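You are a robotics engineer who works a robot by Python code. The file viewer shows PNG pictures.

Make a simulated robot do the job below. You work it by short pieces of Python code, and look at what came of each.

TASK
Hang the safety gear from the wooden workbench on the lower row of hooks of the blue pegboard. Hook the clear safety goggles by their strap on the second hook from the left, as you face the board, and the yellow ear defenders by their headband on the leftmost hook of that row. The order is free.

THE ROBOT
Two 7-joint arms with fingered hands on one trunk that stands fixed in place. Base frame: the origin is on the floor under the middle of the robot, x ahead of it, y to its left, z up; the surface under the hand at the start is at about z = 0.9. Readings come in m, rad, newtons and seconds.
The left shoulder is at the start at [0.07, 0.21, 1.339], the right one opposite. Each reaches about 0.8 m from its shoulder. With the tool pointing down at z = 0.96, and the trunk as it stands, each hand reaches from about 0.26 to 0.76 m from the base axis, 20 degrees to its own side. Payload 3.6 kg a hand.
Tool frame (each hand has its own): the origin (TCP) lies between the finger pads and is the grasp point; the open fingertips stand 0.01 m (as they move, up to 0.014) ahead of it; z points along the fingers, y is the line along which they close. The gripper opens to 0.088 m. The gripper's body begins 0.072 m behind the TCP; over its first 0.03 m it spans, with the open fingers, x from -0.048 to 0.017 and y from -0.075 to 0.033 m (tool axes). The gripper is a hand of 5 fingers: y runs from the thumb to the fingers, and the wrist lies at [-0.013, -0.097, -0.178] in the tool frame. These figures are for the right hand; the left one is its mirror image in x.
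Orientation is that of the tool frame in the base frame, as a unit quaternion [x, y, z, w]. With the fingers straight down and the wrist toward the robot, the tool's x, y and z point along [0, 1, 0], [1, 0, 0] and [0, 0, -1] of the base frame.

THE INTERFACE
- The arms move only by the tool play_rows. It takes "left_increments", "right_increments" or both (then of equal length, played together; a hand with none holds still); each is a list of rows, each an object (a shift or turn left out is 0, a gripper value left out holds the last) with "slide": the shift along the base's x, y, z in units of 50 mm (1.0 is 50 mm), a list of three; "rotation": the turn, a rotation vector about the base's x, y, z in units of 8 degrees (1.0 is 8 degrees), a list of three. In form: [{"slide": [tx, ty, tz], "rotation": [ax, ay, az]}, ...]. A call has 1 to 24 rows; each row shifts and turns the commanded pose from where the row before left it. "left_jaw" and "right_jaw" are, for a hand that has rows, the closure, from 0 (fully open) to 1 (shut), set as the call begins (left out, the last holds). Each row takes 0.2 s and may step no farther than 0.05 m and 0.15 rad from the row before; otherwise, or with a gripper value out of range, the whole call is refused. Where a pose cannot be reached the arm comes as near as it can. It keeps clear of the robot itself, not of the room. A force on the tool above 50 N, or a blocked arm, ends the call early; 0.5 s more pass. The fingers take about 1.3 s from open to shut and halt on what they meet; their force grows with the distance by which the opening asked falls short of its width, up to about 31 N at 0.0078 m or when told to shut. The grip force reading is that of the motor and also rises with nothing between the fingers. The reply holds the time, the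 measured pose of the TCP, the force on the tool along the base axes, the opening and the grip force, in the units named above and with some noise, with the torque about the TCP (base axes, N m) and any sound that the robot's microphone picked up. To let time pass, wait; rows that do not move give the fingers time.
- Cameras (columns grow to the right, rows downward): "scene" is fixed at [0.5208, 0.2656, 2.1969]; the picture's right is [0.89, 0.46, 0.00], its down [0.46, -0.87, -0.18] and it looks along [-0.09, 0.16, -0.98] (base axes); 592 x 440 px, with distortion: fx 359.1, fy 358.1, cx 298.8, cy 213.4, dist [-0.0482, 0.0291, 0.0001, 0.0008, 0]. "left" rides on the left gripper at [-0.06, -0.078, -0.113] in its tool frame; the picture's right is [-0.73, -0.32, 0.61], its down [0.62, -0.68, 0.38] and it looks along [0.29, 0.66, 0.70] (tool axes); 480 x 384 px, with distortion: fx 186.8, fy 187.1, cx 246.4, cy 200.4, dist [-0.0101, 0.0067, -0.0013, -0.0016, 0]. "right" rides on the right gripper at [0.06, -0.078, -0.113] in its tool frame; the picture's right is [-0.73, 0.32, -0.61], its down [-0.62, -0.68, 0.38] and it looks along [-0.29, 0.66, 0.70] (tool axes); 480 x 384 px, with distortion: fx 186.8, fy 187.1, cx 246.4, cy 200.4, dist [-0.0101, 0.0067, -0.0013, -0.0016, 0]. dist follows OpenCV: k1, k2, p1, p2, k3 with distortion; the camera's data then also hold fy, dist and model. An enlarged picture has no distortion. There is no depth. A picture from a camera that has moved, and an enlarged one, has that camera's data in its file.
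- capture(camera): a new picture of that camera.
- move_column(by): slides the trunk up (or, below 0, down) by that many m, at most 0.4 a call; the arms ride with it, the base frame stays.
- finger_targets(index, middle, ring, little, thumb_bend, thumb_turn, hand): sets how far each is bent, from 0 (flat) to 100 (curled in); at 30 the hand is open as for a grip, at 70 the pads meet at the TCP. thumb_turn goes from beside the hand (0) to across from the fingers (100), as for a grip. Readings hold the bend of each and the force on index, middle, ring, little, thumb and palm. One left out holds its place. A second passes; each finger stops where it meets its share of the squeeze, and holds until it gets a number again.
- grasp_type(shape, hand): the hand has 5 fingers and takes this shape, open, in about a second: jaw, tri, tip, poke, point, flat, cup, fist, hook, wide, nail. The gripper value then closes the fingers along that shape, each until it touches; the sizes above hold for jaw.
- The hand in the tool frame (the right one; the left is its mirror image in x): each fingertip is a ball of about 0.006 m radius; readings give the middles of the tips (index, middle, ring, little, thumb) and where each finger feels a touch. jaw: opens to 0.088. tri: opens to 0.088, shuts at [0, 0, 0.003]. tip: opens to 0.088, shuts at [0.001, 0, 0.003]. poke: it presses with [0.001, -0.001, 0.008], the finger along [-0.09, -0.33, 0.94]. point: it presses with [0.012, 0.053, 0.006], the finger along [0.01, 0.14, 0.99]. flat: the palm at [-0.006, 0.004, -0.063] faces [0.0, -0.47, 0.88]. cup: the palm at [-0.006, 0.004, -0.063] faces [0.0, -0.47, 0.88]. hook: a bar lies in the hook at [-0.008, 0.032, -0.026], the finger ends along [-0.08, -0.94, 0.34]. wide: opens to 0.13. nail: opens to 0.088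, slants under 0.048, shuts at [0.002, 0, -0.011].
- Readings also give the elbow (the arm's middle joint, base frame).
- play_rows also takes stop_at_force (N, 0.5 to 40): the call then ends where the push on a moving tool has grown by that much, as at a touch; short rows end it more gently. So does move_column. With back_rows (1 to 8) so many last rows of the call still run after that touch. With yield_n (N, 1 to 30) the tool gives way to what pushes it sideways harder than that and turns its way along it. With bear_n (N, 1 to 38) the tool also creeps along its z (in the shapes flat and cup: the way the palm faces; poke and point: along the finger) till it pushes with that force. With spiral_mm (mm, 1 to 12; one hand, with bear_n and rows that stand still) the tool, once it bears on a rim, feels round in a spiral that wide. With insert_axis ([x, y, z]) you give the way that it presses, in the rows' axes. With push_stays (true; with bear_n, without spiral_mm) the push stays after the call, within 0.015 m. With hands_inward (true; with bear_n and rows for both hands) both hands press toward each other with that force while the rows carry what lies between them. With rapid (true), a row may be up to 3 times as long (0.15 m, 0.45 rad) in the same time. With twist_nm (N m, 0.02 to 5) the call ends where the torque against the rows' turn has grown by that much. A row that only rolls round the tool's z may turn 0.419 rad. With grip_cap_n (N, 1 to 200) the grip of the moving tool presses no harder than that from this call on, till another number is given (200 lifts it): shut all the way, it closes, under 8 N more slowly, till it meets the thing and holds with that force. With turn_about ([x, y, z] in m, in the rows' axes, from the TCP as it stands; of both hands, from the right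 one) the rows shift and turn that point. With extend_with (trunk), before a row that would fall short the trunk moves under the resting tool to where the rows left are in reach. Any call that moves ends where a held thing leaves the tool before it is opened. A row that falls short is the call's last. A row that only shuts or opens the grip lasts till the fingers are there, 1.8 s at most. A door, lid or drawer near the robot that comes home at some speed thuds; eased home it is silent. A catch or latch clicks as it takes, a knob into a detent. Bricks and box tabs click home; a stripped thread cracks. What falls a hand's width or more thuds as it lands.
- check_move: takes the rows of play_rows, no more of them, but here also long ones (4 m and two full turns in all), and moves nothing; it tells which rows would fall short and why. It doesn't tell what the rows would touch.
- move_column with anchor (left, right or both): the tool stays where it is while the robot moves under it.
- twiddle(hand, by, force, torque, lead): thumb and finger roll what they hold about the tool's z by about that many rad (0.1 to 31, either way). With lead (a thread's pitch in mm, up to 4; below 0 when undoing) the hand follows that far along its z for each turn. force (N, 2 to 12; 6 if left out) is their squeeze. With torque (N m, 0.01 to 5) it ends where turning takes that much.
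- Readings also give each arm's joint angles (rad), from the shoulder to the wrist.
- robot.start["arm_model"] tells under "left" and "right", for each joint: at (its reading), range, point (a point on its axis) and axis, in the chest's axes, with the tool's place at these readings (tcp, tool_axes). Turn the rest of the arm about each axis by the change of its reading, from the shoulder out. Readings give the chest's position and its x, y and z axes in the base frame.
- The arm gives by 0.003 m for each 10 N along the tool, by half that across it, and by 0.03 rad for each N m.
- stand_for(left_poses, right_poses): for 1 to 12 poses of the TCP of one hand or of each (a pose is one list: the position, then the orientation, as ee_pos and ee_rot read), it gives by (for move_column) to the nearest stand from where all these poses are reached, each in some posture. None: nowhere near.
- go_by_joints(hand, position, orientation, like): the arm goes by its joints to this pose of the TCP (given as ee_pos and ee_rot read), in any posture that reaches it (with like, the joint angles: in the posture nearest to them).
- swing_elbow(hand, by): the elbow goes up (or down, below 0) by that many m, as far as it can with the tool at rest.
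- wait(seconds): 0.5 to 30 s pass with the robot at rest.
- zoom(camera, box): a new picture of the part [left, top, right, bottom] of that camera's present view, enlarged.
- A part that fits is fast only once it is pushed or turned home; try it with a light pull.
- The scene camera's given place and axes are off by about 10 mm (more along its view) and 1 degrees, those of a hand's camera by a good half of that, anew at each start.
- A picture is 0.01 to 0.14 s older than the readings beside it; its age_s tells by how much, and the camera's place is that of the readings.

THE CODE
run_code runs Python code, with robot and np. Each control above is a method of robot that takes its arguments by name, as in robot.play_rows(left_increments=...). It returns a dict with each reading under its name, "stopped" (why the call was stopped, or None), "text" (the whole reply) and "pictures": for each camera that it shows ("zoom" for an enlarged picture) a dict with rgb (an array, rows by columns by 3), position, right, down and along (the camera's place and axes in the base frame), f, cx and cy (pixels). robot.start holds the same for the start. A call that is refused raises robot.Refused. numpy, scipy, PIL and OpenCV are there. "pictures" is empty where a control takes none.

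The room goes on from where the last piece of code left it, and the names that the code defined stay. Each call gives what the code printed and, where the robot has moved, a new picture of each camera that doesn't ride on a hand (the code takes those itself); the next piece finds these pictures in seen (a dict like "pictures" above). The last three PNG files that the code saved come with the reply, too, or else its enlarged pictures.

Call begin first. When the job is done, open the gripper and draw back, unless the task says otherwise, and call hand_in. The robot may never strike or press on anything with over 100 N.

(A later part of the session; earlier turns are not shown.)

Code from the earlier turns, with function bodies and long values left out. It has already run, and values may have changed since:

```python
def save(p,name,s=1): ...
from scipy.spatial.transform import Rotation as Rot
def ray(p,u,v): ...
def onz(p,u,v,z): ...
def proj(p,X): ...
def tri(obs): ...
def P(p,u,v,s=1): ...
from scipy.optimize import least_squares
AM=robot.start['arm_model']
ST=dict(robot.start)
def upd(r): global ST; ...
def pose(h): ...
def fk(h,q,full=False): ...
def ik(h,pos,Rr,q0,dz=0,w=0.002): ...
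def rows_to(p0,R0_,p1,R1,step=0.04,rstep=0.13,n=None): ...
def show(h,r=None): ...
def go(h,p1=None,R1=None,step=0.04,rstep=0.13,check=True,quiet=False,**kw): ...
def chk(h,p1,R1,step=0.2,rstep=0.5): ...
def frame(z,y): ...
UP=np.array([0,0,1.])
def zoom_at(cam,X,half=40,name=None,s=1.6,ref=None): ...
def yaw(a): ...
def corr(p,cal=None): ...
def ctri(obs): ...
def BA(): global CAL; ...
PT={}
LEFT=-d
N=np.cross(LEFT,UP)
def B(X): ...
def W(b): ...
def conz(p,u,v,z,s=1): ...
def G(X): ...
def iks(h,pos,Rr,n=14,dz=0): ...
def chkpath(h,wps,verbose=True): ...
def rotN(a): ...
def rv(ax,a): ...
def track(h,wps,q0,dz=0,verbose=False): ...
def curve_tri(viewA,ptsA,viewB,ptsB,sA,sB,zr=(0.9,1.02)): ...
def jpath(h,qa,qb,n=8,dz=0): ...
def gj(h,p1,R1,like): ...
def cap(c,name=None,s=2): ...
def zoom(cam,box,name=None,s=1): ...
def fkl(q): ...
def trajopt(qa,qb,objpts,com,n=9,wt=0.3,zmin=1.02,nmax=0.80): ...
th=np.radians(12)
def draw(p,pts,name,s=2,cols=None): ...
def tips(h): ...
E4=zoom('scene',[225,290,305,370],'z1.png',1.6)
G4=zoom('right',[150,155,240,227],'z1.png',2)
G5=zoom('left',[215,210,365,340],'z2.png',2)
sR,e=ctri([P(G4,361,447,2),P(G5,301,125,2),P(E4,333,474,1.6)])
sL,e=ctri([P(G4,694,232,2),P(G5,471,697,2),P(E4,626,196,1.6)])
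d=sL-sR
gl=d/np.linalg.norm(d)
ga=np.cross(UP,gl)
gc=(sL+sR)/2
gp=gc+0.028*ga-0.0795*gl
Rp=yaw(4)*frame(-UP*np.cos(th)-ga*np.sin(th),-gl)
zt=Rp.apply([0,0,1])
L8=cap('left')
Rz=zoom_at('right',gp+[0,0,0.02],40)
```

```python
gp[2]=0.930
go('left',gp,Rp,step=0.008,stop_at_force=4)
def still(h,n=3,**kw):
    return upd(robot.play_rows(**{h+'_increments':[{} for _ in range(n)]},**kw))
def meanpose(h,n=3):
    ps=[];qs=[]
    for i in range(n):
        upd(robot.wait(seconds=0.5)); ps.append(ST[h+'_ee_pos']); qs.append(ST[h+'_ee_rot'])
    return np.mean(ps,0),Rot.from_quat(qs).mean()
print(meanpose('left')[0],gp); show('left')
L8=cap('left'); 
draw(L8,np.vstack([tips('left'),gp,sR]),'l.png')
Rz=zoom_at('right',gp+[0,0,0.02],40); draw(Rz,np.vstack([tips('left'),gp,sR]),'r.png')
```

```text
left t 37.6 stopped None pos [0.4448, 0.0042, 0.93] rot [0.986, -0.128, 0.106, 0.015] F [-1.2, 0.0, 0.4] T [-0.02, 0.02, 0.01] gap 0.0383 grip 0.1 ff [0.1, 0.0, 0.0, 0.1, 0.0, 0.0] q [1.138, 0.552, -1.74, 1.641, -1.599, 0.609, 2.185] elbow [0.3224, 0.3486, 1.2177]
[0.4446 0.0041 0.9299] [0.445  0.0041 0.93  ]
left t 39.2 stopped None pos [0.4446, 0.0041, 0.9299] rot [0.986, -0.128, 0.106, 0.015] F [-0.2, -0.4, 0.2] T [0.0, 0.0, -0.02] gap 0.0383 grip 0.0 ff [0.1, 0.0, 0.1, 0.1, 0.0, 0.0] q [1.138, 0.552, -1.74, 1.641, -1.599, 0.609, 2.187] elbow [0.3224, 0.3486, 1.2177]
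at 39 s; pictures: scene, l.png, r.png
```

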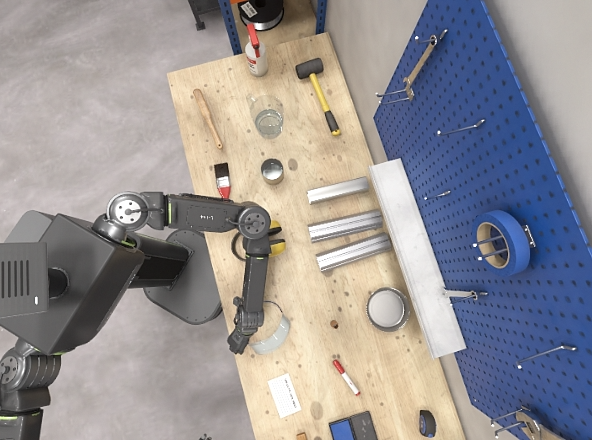

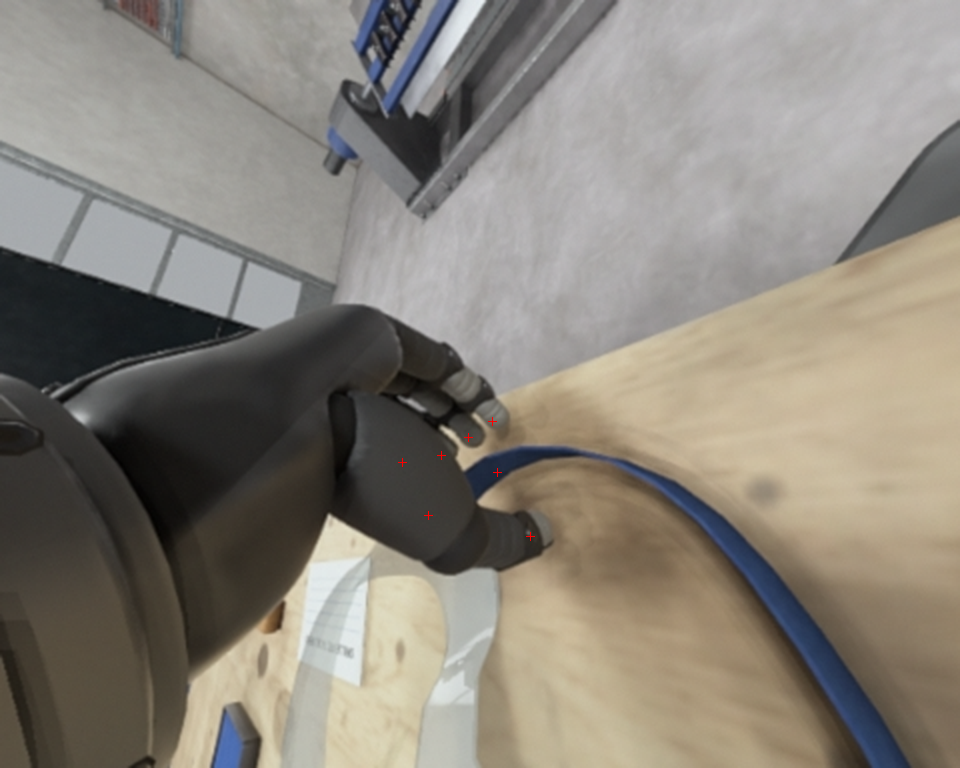

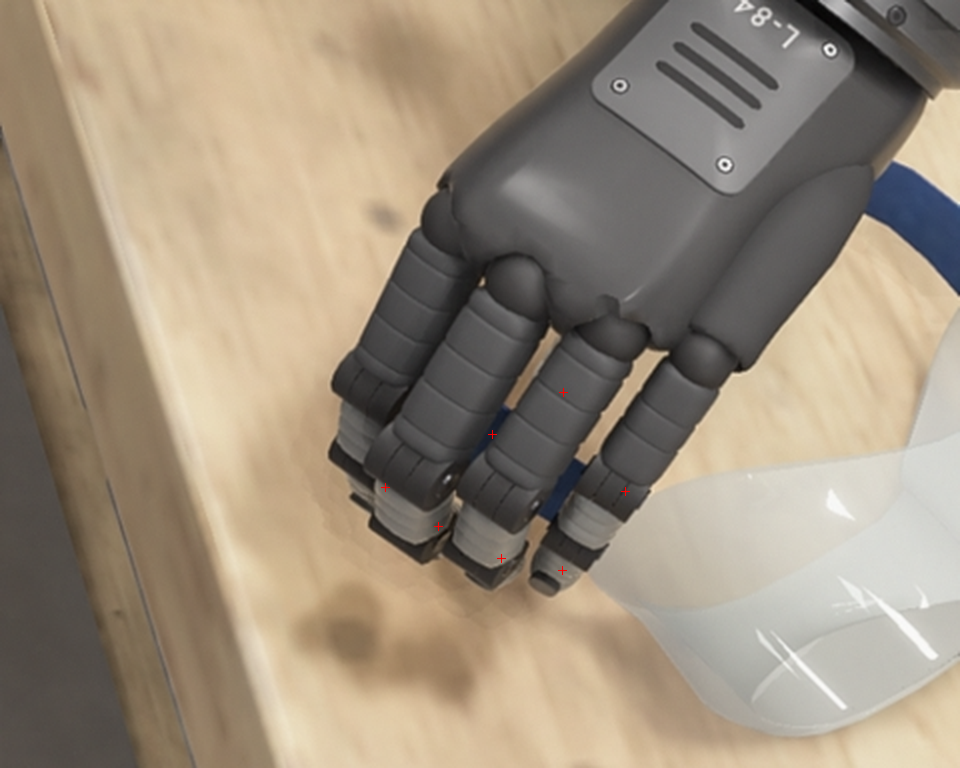

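```python
still('left',3,left_jaw=0.85); show('left')
still('left',5,left_jaw=1.0); show('left')
print(ST['text'][:900])
L8=cap('left'); 
draw(L8,np.vstack([tips('left'),gp,sR]),'l.png')
Rz=zoom_at('right',gp+[0.03,0.05,0.02],55); draw(Rz,np.vstack([tips('left'),gp,sR,sL]),'r.png')
```

```text
left t 41.0 stopped None pos [0.4447, 0.0041, 0.9298] rot [0.986, -0.128, 0.106, 0.015] F [0.2, -0.1, -0.5] T [0.03, -0.01, 0.0] gap 0.0105 grip 0.1 ff [0.1, 0.0, 0.0, 0.1, 0.0, 0.0] q [1.138, 0.552, -1.74, 1.641, -1.599, 0.609, 2.185] elbow [0.3224, 0.3486, 1.2177]
left t 43.0 stopped None pos [0.4446, 0.0041, 0.9297] rot [0.986, -0.128, 0.106, 0.015] F [0.7, -0.3, 0.0] T [-0.05, 0.06, -0.01] gap 0.0001 grip 30.7 ff [17.9, 9.2, 1.3, 0.1, 28.3, 0.0] q [1.138, 0.552, -1.738, 1.641, -1.597, 0.609, 2.183] elbow [0.3224, 0.3486, 1.2177]
clock: 43.0
left_ee_pos: [0.4446, 0.0041, 0.9297]
left_ee_rot: [0.986, -0.128, 0.106, 0.015]
left_contact_force: [0.7, -0.3, 0.0]
left_mean force: [-0.05, 0.01, 0.13]
left_torque: [-0.05, 0.06, -0.01]
left_finger_gap: 0.0001
left_grasp_force: 30.7
left_shape: jaw
left_bend: [69.0, 71.0, 72.0, 72.0, 74.0, 100.0]
left_finger forces: [17.9, 9.2, 1.3, 0.1, 28.3, 0.0]
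left_fingertips: [[-0.0052, 0.0069, 0.0028], [0.009, 0.0043, 0.0031], [0.0229, -0.0008, -0.0009], [0.0359, 0.0019, -0.0107], [-0.0005, -0.0025, 0.0012]]
left_touch: [[-0.0046, 0.0038, 0.0026], [0.007, 0.0012, 0.0016], [0.0205, -0.0045, -0.0013], -, [0.0, 0.0013, 0.0009]]
left_joint angles: [1.138, 0.552, -1.738, 1.641, -1.597, 0.609, 2.183]
left_elbow: [0.3224, 0.3486, 1.2177]
right_ee_pos: [0.4995, -0.2393, 1.2189]
right_ee_rot: [0.045, 0.995, 0.089, 0.003]
right_contact_force: [0.3, 0.7, 0.0]
right_mean force: [0.14, -0.08, 0.
at 43 s; pictures: scene, l.png, r.png
```

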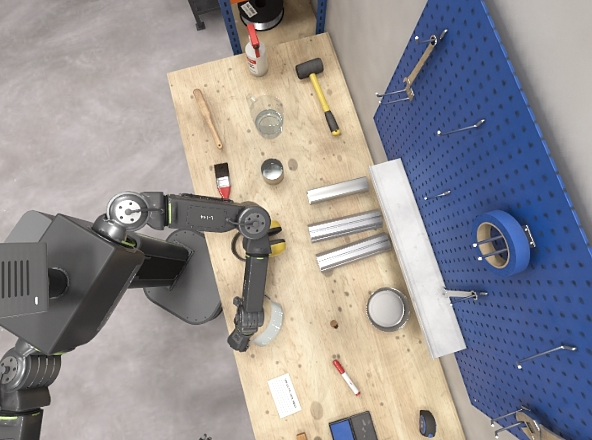

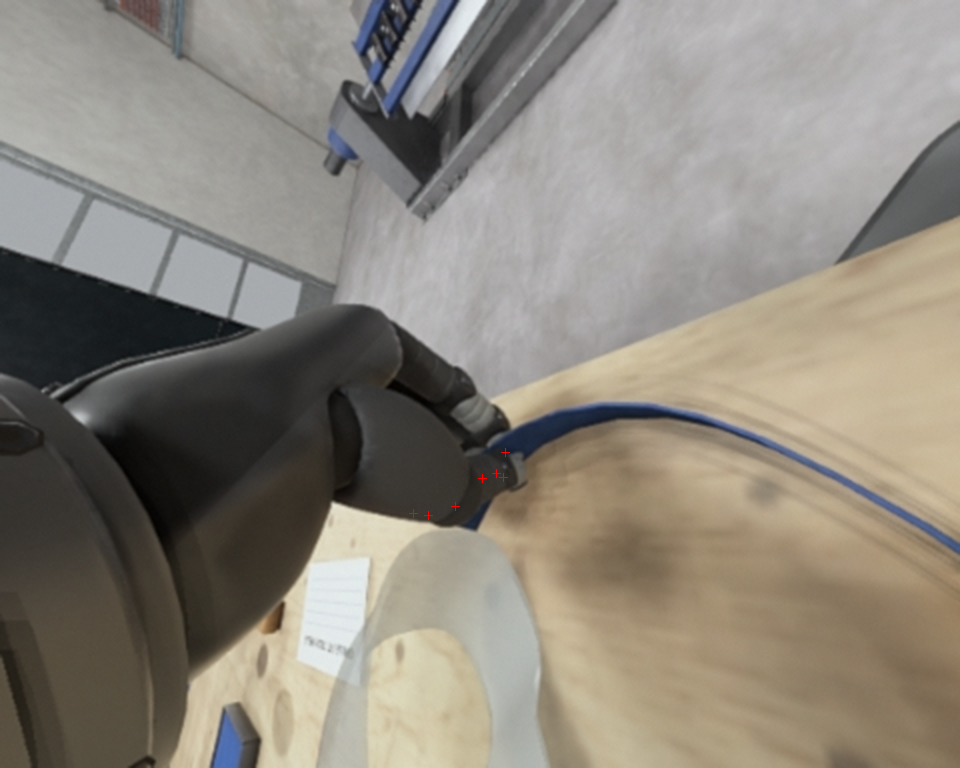

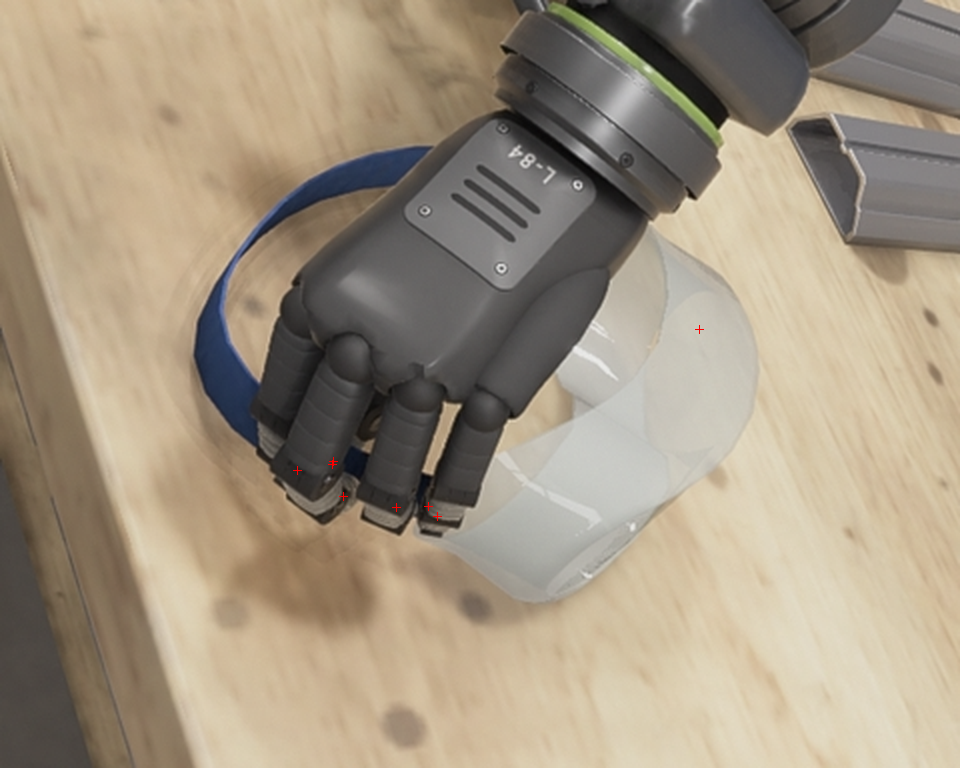

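```python
go('left',gp+[0,0,0.04],Rp,step=0.006)
upd(robot.wait(seconds=1.0)); print(ST['text'][:650])
La=cap('left','l.png'); 
Rz=zoom_at('right',gp+[0.03,0.05,0.05],60,'r.png',2)
```

```text
left t 44.9 stopped None pos [0.4461, 0.0036, 0.9695] rot [0.986, -0.128, 0.102, 0.014] F [0.3, 0.8, -1.3] T [-0.07, 0.02, 0.03] gap 0.0001 grip 31.4 ff [19.9, 6.0, 2.1, 0.1, 28.8, 0.0] q [1.218, 0.579, -1.73, 1.723, -1.585, 0.661, 2.258] elbow [0.3253, 0.3565, 1.2387]
clock: 45.9
left_ee_pos: [0.4463, 0.0037, 0.9695]
left_ee_rot: [0.986, -0.128, 0.102, 0.014]
left_contact_force: [-0.6, 0.3, 0.0]
left_mean force: [0.18, -0.07, -0.94]
left_torque: [-0.06, 0.05, 0.0]
left_finger_gap: 0.0001
left_grasp_force: 30.9
left_shape: jaw
left_bend: [69.0, 71.0, 72.0, 72.0, 73.0, 100.0]
left_finger forces: [19.2, 9.9, 1.2, 0.0, 30.1, 0.0]
left_fingertips: [[-0.0059, 0.0071, 0.0028], [0.0075, 0.0037, 0.0023], [0.0231, -0.0016, -0.0002], [0.0359, 0.0019, -0.0107], [-0.0019, -0.0028, 0.0001]]
left_touch: [[-0.0059, 0.0042, 0.0031], [0.0065, 0.0017, 0.0022], [0.0196, -0.0054, -0.0017], -, [-0.0008, 0.0008, 0.0012]]
left_jo
at 46 s; pictures: scene, l.png, r.png
```

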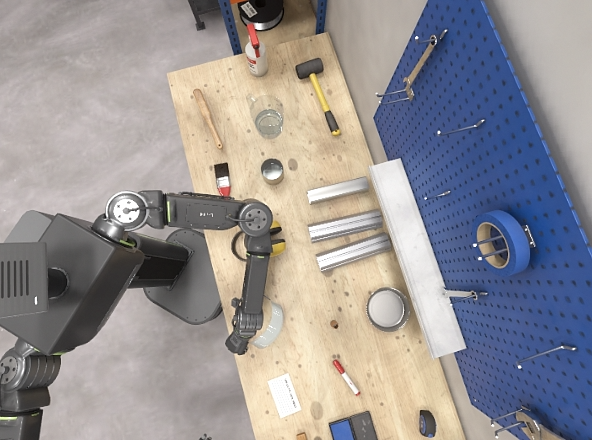

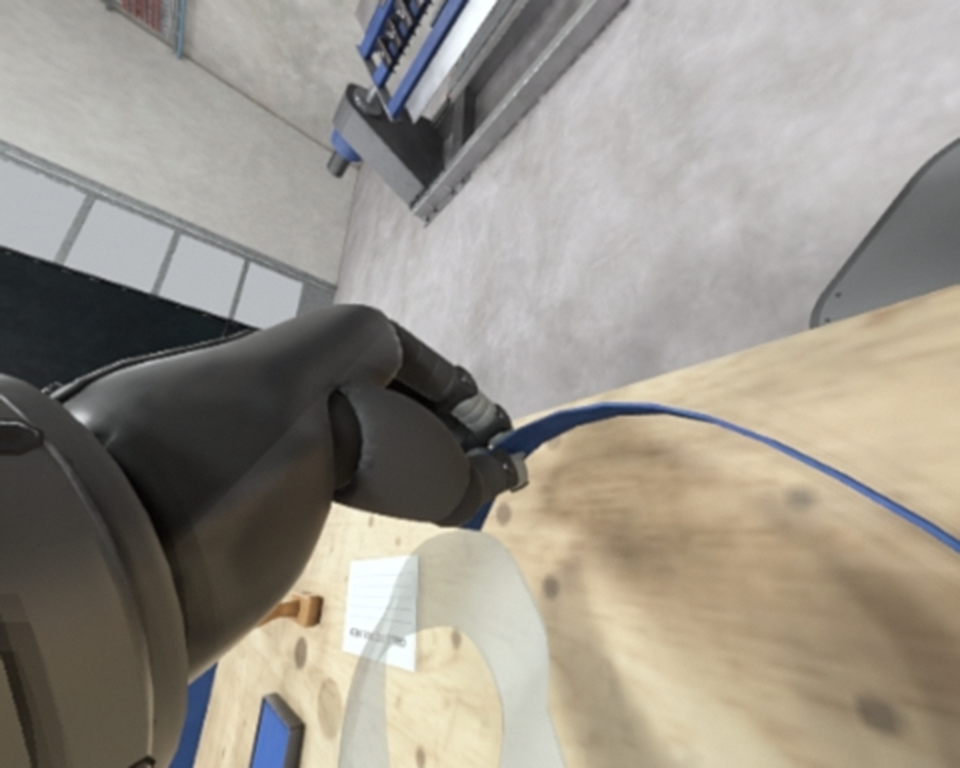

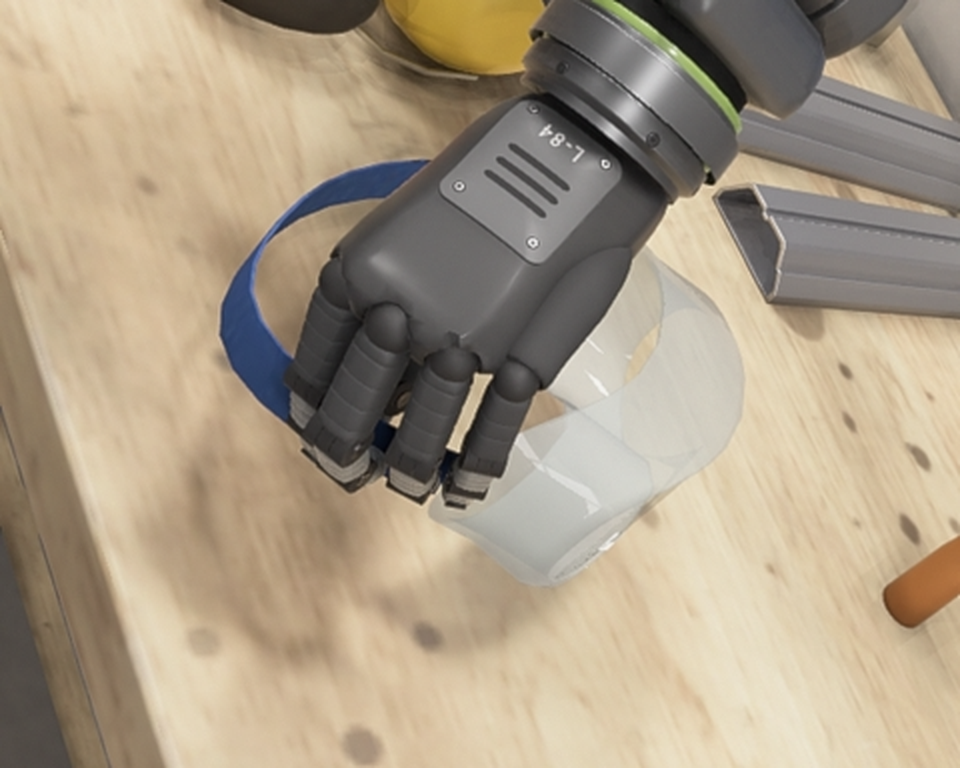

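```python
go('left',gp+[0,0.02,0.15],Rp,step=0.015)
def trajopt(qa,qb,objpts,com,n=9,wt=0.3,zmin=1.02,nmax=0.80,elz=1.14):
    rg=np.array(AM['left']['range']); qa=np.array(qa);qb=np.array(qb)
    x0=np.array([qa+(qb-qa)*t for t in np.linspace(0,1,n+2)[1:-1]])
    P0=fkl(qa);P1=fkl(qb)
    def f(x):
        Q=np.vstack([qa,x.reshape(-1,7),qb]); res=[0.3*np.diff(Q,axis=0).ravel(),0.5*np.diff(Q,2,axis=0).ravel()]
        F=[P0]+[fkl(q) for q in Q[1:-1]]+[P1]
        pos=np.array([a[0] for a in F]); res.append(3*np.diff(pos,axis=0).ravel())
        for q,(p_,R_,pts) in zip(Q[1:-1],F[1:-1]):
            m=np.minimum(q-rg[:,0],rg[:,1]-q); res.append(3*np.maximum(0,0.35-m))
            Wp=p_+objpts@R_.T
            res.append(30*np.maximum(0,zmin-Wp[:,2])); res.append(30*np.maximum(0,Wp@N-nmax)); res.append(30*np.maximum(0,0.28-Wp[:,0]))
            c=R_@com; c=c/np.linalg.norm(c); res.append(wt*(c+UP))
            res.append([20*max(0,elz-pts[3][2])])
        return np.concatenate(res)
    s=least_squares(f,x0.ravel(),max_nfev=25)
    Q=np.vstack([qa,s.x.reshape(-1,7),qb])
    for q in Q:
        p_,R_,pts=fkl(q); print(q.round(2),'B',B(p_).round(3),'z',R_[:,2].round(2),'y',R_[:,1].round(2),'g',(-R_[2]).round(2),'elb',pts[3].round(2))
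    return Q
Rgf=rv(LEFT,5)*rotN(17)*frame(N,LEFT); print(Rgf.apply([0,1,0]))
gpre=W([0.76,-0.02,1.42])
qpre,e,er=ik('left',gpre,Rgf,np.array([1.0,-0.1,0.6,1.54,-1.75,-0.7,2.1])); print(qpre,e,er)
objG=np.array([[-0.075,-0.06,0],[-0.01,-0.16,0],[0.075,-0.11,0.04],[0.075,-0.11,-0.04],[0.07,-0.02,0.04],[0.02,-0.17,0.04],[0,0.05,0]])
QG=trajopt(ST['left_joint angles'],qpre,objG,np.array([0.035,-0.095,0]),nmax=0.81)
wps=[(fkl(q)[0],Rot.from_matrix(fkl(q)[1])) for q in QG[1:]]
chkpath('left',wps);
```

```text
left t 48.1 stopped None pos [0.4447, 0.0232, 1.0801] rot [0.987, -0.124, 0.104, 0.012] F [0.5, 0.2, -1.4] T [-0.08, 0.07, -0.02] gap 0.0001 grip 31.2 ff [18.5, 9.8, 1.1, 0.0, 29.5, 0.0] q [1.398, 0.705, -1.625, 1.925, -1.489, 0.829, 2.367] elbow [0.3192, 0.3873, 1.2954]
[-0.6576  0.6947  0.2913]
[ 1.0493 -0.223   0.6548  1.7077 -1.6083 -0.7335  1.7173] 1.2644776574718989e-05 0.0001324289479940786
[ 1.4   0.7  -1.62  1.92 -1.49  0.83  2.37] B [ 0.329 -0.298  1.08 ] z [ 0.2  -0.05 -0.98] y [-0.25 -0.97 -0.  ] g [-0.21  0.    0.98] elb [0.32 0.38 1.29]
[ 1.11  0.97 -1.34  2.   -1.3   0.29  2.5 ] B [ 0.375 -0.32   1.152] z [ 0.25 -0.54 -0.8 ] y [ 0.28 -0.75  0.6 ] g [-0.04 -0.6   0.8 ] elb [0.25 0.44 1.26]
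[ 0.84  1.06 -1.13  2.06 -1.19 -0.16  2.55] B [ 0.433 -0.314  1.202] z [ 0.49 -0.7  -0.52] y [ 0.48 -0.29  0.83] g [ 0.19 -0.83  0.52] elb [0.21 0.46 1.23]
[ 0.65  1.05 -0.95  2.09 -1.16 -0.51  2.5 ] B [ 0.492 -0.296  1.243] z [ 0.74 -0.6  -0.29] y [0.4  0.06 0.91] g [ 0.29 -0.91  0.29] elb [0.19 0.46 1.21]
[ 0.55  0.99 -0.8   2.06 -1.17 -0.75  2.39] B [ 0.548 -0.27   1.28 ] z [ 0.92 -0.38 -0.11] y [0.21 0.25 0.94] g [ 0.31 -0.94  0.11] elb [0.19 0.45 1.19]
[ 0.51  0.89 -0.65  2.   -1.21 -0.91  2.22] B [ 0.603 -0.239  1.315] z [ 1.   -0.09  0.03] y [0.   0.3  0.95] g [ 0.3  -0.95 -0.03] elb [0.19 0.43 1.17]
[ 0.52  0.76 -0.5   1.89 -1.27 -0.99  2.03] B [ 0.656 -0.205  1.349] z [0.97 0.22 0.11] y [-0.17  0.28  0.95] g [ 0.3  -0.95 -0.11] elb [0.21 0.41 1.15]
[ 0.58  0.6  -0.33  1.76 -1.36 -1.01  1.85] B [ 0.704 -0.166  1.385] z [0.86 0.49 0.14] y [-0.29  0.24  0.93] g [ 0.35 -0.93 -0.14] elb [0.24 0.37 1.14]
[ 0.69  0.39 -0.1   1.65 -1.46 -0.96  1.72] B [ 0.741 -0.121  1.418] z [0.73 0.67 0.1 ] y [-0.39  0.3   0.87] g [ 0.48 -0.87 -0.1 ] elb [0.27 0.32 1.14]
[ 0.8   0.09  0.24  1.64 -1.55 -0.86  1.67] B [ 0.759 -0.072  1.425] z [ 0.68  0.73 -0.02] y [-0.51  0.49  0.7 ] g [ 0.71 -0.7   0.02] elb [0.31 0.24 1.15]
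[ 1.05 -0.22  0.65  1.71 -1.61 -0.73  1.72] B [ 0.76 -0.02  1.42] z [ 0.7   0.7  -0.09] y [-0.66  0.69  0.29] g [ 0.95 -0.29  0.09] elb [0.35 0.16 1.21]
[1, 2, 3, 4, 5, 6, 7, 8, 9, 10] every row is in reach
at 48 s; pictures: scene
```

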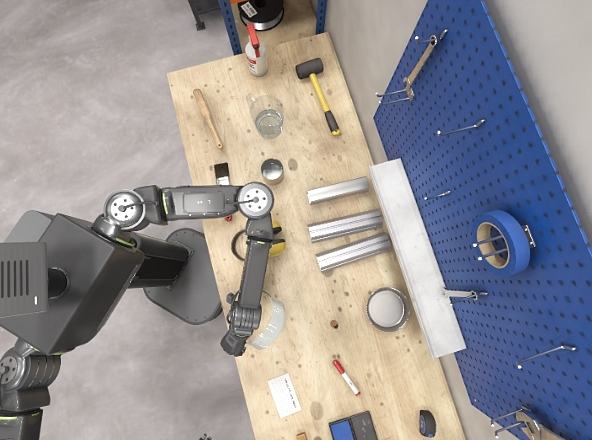

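```python
def runpath(h,wps,step=0.02,rstep=0.08,**kw):
    p0,R0_=pose(h); rows=[]
    for p1,R1 in wps:
        rows+=rows_to(p0,R0_,p1,R1,step,rstep); p0,R0_=np.array(p1),R1
    while rows:
        r=upd(robot.play_rows(**{h+'_increments':rows[:24]},**kw)); rows=rows[24:]
        show(h)
        if r['stopped']: print('STOP',r['stopped']); break
    p,Rr=pose(h); print('err',np.linalg.norm(p-p0),(Rr*R0_.inv()).magnitude())
    return r
runpath('left',wps[:4])
La=cap('left','l.png'); Ra=cap('right','r.png')
```

```text
left t 53.5 stopped None pos [0.553, 0.1288, 1.235] rot [0.688, 0.437, 0.161, 0.557] F [0.3, 0.4, -0.7] T [-0.03, -0.02, 0.01] gap 0.0001 grip 31.3 ff [16.9, 8.9, 2.8, 0.0, 29.3, 0.0] q [0.665, 1.044, -0.96, 2.096, -1.121, -0.45, 2.45] elbow [0.1909, 0.4605, 1.2129]
left t 55.3 stopped None pos [0.5792, 0.1945, 1.2807] rot [0.546, 0.506, 0.28, 0.606] F [0.0, 0.2, -0.7] T [-0.02, 0.04, -0.01] gap 0.0001 grip 31.5 ff [17.2, 7.1, 3.5, 0.1, 28.6, 0.0] q [0.606, 1.005, -0.869, 2.073, -1.148, -0.794, 2.381] elbow [0.1888, 0.4565, 1.1969]
err 0.001949391853336133 0.004196231917572464
at 55 s; pictures: scene, l.png, r.png
```

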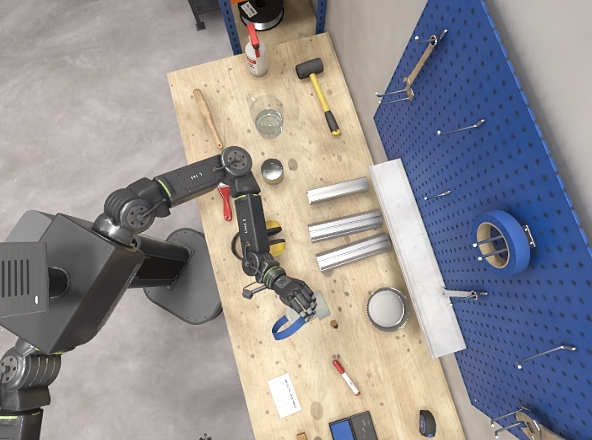

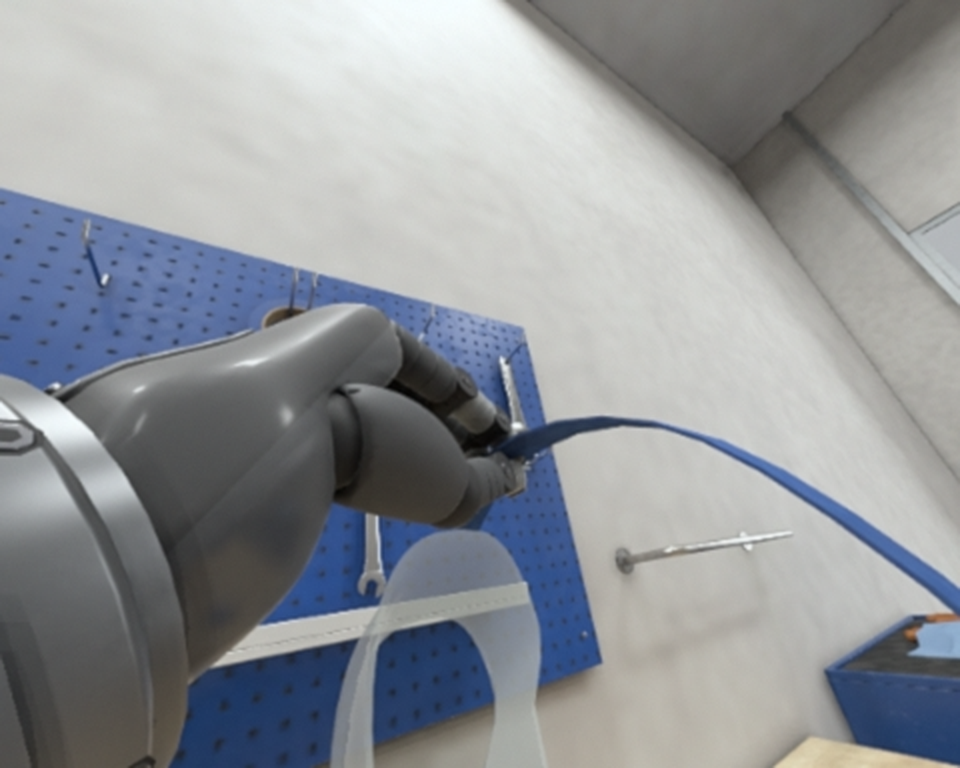

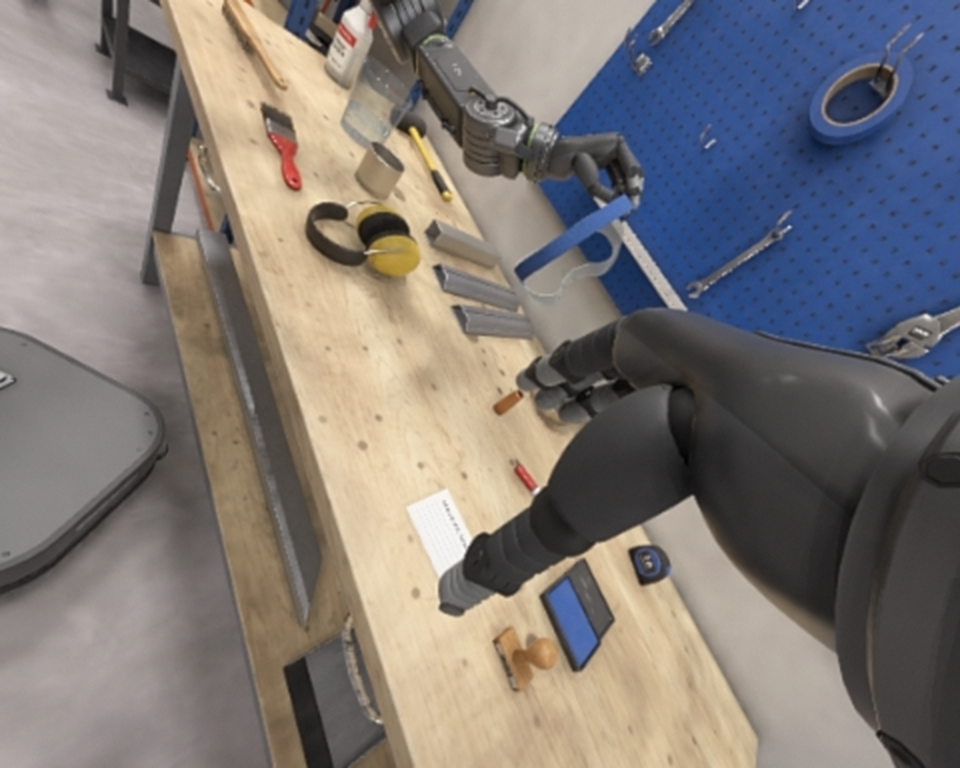

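```python
runpath('left',wps[4:])
upd(robot.wait(seconds=0.5))
La=cap('left','l.png')
p_,R_=pose('left'); c=p_+R_.apply([0,-0.08,0])
Ra=zoom_at('right',c+0.04*N,60,'r.png',2)
Sa=zoom_at('scene',c+0.04*N,60,'z1.png',1.6)
```

```text
left t 60.5 stopped None pos [0.5787, 0.4987, 1.4236] rot [-0.06, 0.718, 0.464, 0.515] F [0.1, 0.1, -1.3] T [0.04, 0.05, -0.01] gap 0.0001 grip 30.9 ff [16.5, 7.8, 3.3, 0.0, 28.5, 0.0] q [0.787, 0.335, 0.026, 1.662, -1.293, -1.178, 1.747] elbow [0.2952, 0.3106, 1.1529]
left t 61.9 stopped None pos [0.5527, 0.5256, 1.4197] rot [-0.178, 0.716, 0.351, 0.577] F [0.6, -0.4, -0.5] T [0.02, 0.04, -0.04] gap 0.0001 grip 31.4 ff [16.1, 8.3, 3.7, 0.0, 28.7, 0.0] q [0.857, 0.204, 0.208, 1.71, -1.244, -1.222, 1.798] elbow [0.316, 0.2799, 1.1635]
err 0.002887899109518366 0.007941350836828906
at 62 s; pictures: scene, l.png, r.png, z1.png
```

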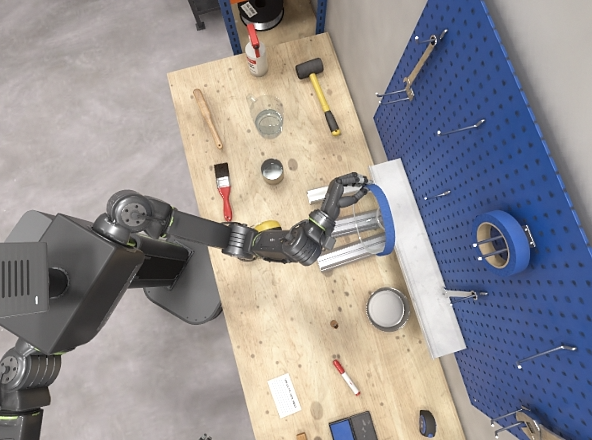

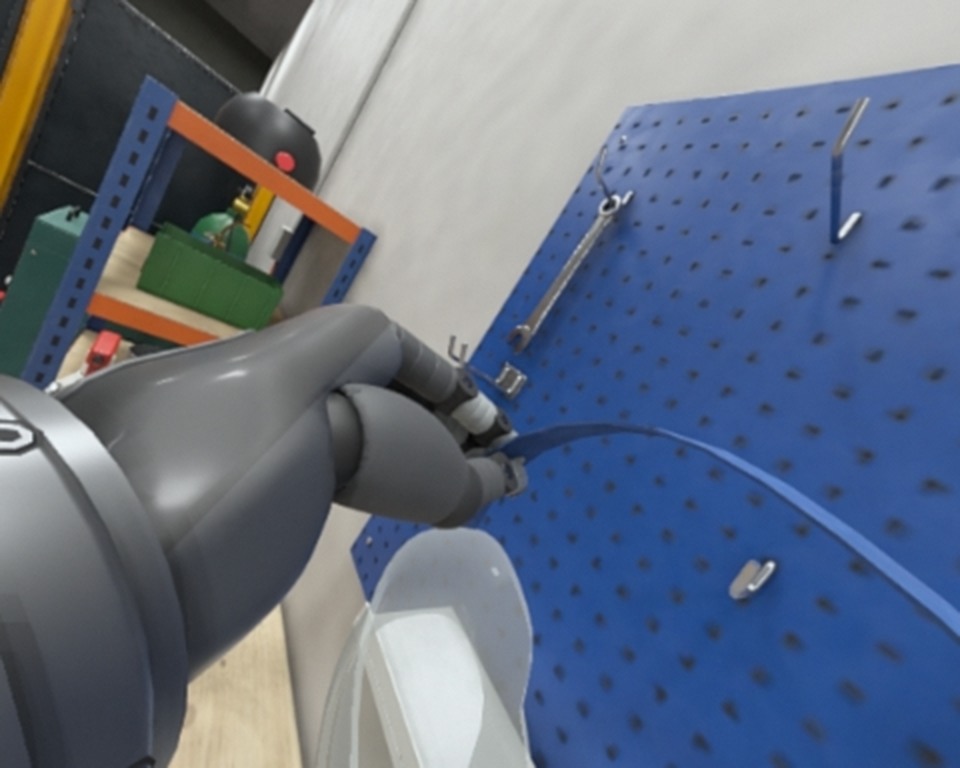

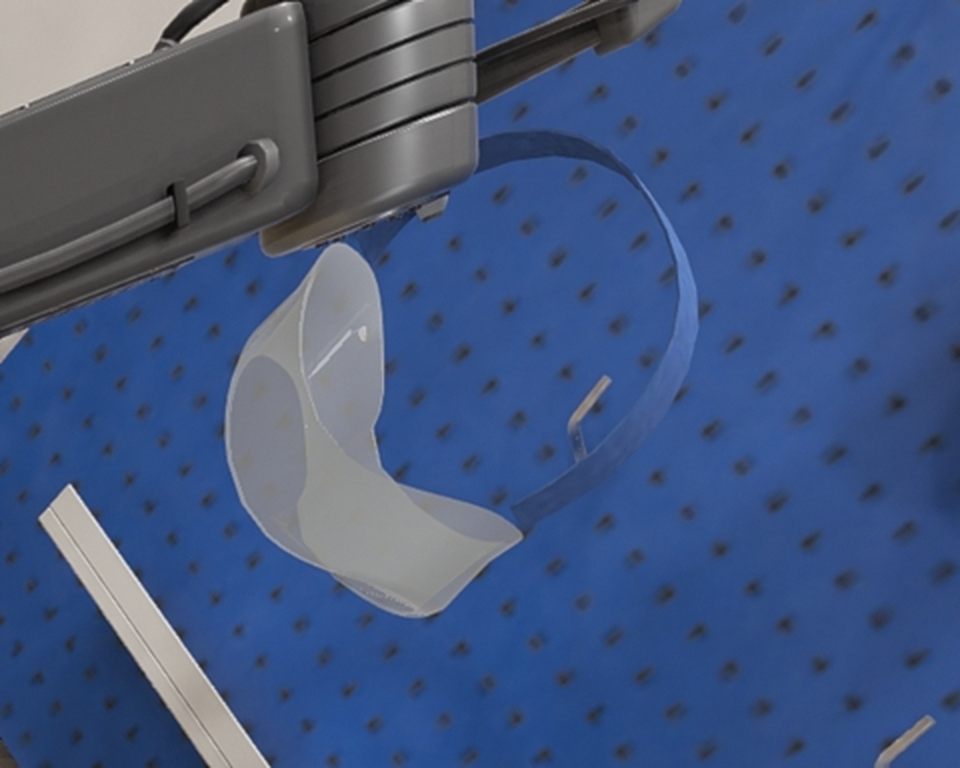

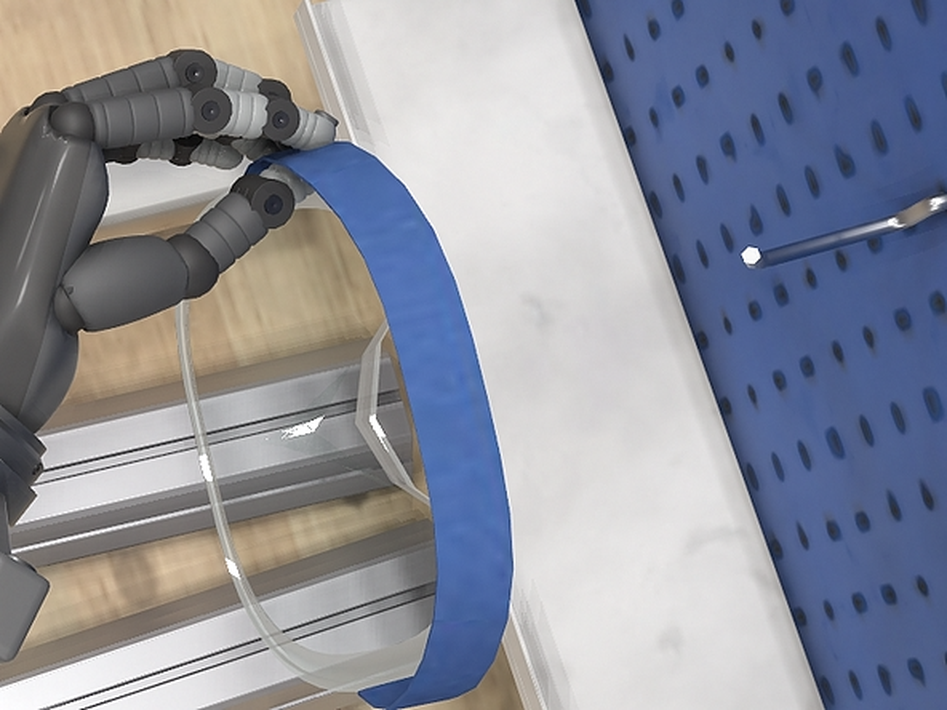

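```python
from scipy.interpolate import CubicSpline
half=np.array([(0,0.076,0.9445),(0.0169,0.0791,0.942),(0.0315,0.0797,0.938),(0.046,0.0747,0.9336),(0.0586,0.0662,0.9295),(0.0687,0.0551,0.925),(0.0753,0.040,0.9215),(0.080,0.02,0.919)])
top=np.vstack([half*[1,-1,1],[[0.0815,0,0.9185]],half[::-1]])-[0,0,0.935]
top=CubicSpline(np.arange(len(top)),top)(np.linspace(0,len(top)-1,161)); bot=top+[-0.003,0,-0.019]; cen=(top+bot)/2
GM={'top':top,'bot':bot,'cen':cen}
def fitpose(curves,points,t0,R0_,model):
    def f(x):
        R_=Rot.from_rotvec(x[3:])*R0_; t=t0+x[:3]; res=[]
        for p,s,key,uvs in curves:
            pc=corr(p); Xw=R_.apply(model[key])+t
            for u,v in uvs:
                o,d=ray(pc,(u+.5)/s-.5,(v+.5)/s-.5); E=(Xw-o)-np.outer((Xw-o)@d,d)
                a,b=E[:-1],E[1:]; ab=b-a; tt=np.clip(-(a*ab).sum(1)/((ab*ab).sum(1)+1e-12),0,1); D=a+ab*tt[:,None]
                res+=list(D[np.argmin((D*D).sum(1))])
        for p,s,X,(u,v) in points:
            o,d=ray(corr(p),(u+.5)/s-.5,(v+.5)/s-.5); Xw=R_.apply(X)+t; res+=list(2*((Xw-o)-d*((Xw-o)@d)))
        return np.array(res)*1000
    s=least_squares(f,np.zeros(6),x_scale=[.01]*3+[.1]*3,loss='soft_l1')
    print('rms mm',np.sqrt((s.fun**2).reshape(-1,3).sum(1).mean()))
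    return t0+s.x[:3],Rot.from_rotvec(s.x[3:])*R0_
p_,R_=pose('left')
Rg0=Rot.from_matrix(np.stack([UP,-LEFT,-N],1)); print(np.linalg.det(Rg0.as_matrix()))
curves=[(Sa,1.6,'top',[(300,178),(330,208),(360,255),(385,315),(410,400),(428,485),(436,570),(428,640)]),
(Sa,1.6,'bot',[(375,158),(405,187),(440,245),(465,310),(490,405),(508,500),(512,575),(500,645),(475,688)]),
(Ra,2,'top',[(570,468),(630,415),(668,350),(680,295),(600,148),(540,130)]),
(Ra,2,'bot',[(600,490),(655,430),(688,365),(699,320),(600,164),(540,157)]),
(La,2,'cen',[(660,432),(750,472),(850,537),(950,620),(560,433)])]
points=[(Ra,2,top[-1],(510,508)),(Ra,2,bot[-1],(526,535)),(Sa,1.6,top[-1],(358,693))]
tg,Rg=fitpose(curves,points,p_-0.08*LEFT-0.03*UP,Rg0,GM)
print('axes in B',np.array([B(v) for v in Rg.as_matrix().T]))
for i in [0,20,40,60,80,100,120,140,160]: print(i,B(Rg.apply(top[i])+tg),B(Rg.apply(bot[i])+tg))
print('tcp',B(p_))
gR=R_.inv()*Rg; gt=R_.inv().apply(tg-p_)
draw(Ra,np.vstack([Rg.apply(top[::10])+tg,Rg.apply(bot[::10])+tg,PT['h2_tip']]),'r.png',2)
draw(Sa,np.vstack([Rg.apply(top[::10])+tg,Rg.apply(bot[::10])+tg,PT['h2_tip']]),'z1.png',1.6)
draw(La,np.vstack([Rg.apply(top[::10])+tg,Rg.apply(bot[::10])+tg,PT['h2_tip']]),'l.png',2)
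```

```text
Traceback (most recent call last):
  File "code43", line 23, in <module>
    Rg0=Rot.from_matrix(np.stack([UP,-LEFT,-N],1)); print(np.linalg.det(Rg0.as_matrix()))
ValueError: Non-positive determinant (left-handed or null coordinate frame) in rotation matrix 0: [[ 0.      0.7065 -0.7077]
 [ 0.     -0.7077 -0.7065]
 [ 1.      0.      0.    ]].
at 62 s; pictures: none, as the robot has not moved
```

```python
top=top*[1,-1,1]; bot=bot*[1,-1,1]; cen=cen*[1,-1,1]; GM={'top':top,'bot':bot,'cen':cen}
Rg0=Rot.from_matrix(np.stack([UP,LEFT,-N],1))
curves=[(Sa,1.6,'top',[(300,178),(330,208),(360,255),(385,315),(410,400),(428,485),(436,570),(428,640)]),
(Sa,1.6,'bot',[(375,158),(405,187),(440,245),(465,310),(490,405),(508,500),(512,575),(500,645),(475,688)]),
(Ra,2,'top',[(570,468),(630,415),(668,350),(680,295),(600,148),(540,130)]),
(Ra,2,'bot',[(600,490),(655,430),(688,365),(699,320),(600,164),(540,157)]),
(La,2,'cen',[(660,432),(750,472),(850,537),(950,620),(560,433)])]
points=[(Ra,2,top[-1],(510,508)),(Ra,2,bot[-1],(526,535)),(Sa,1.6,top[-1],(358,693))]
tg,Rg=fitpose(curves,points,p_-0.08*LEFT-0.03*UP,Rg0,GM)
print('axes in B',np.array([B(v) for v in Rg.as_matrix().T]))
for i in [0,20,40,60,80,100,120,140,160]: print(i,B(Rg.apply(top[i])+tg),B(Rg.apply(bot[i])+tg))
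print('tcp',B(p_))
gR=R_.inv()*Rg; gt=R_.inv().apply(tg-p_)
draw(Ra,np.vstack([Rg.apply(top[::10])+tg,Rg.apply(bot[::10])+tg,PT['h2_tip']]),'r.png',2)
draw(Sa,np.vstack([Rg.apply(top[::10])+tg,Rg.apply(bot[::10])+tg,PT['h2_tip']]),'z1.png',1.6)
draw(La,np.vstack([Rg.apply(top[::10])+tg,Rg.apply(bot[::10])+tg,PT['h2_tip']]),'l.png',2)
```

```text
rms mm 1.1945875707981788
axes in B [[-0.1986 -0.1133  0.9735]
 [ 0.081   0.988   0.1315]
 [-0.9767  0.105  -0.187 ]]
0 [ 0.7525 -0.0202  1.3897] [ 0.7716 -0.0218  1.3904]
20 [ 0.7529 -0.0208  1.4221] [ 0.772  -0.0224  1.4227]
40 [ 0.7547 -0.0381  1.4483] [ 0.7738 -0.0397  1.4489]
60 [ 0.7571 -0.0667  1.4626] [ 0.7762 -0.0683  1.4632]
80 [ 0.7555 -0.1072  1.4639] [ 0.7747 -0.1089  1.4646]
100 [ 0.7506 -0.1457  1.4521] [ 0.7697 -0.1474  1.4527]
120 [ 0.744  -0.1689  1.4309] [ 0.7631 -0.1705  1.4315]
140 [ 0.74   -0.1783  1.4011] [ 0.7591 -0.1799  1.4018]
160 [ 0.7402 -0.1704  1.3697] [ 0.7593 -0.172   1.3704]
tcp [ 0.7624 -0.0185  1.4196]
at 62 s; pictures: r.png, z1.png, l.png
```

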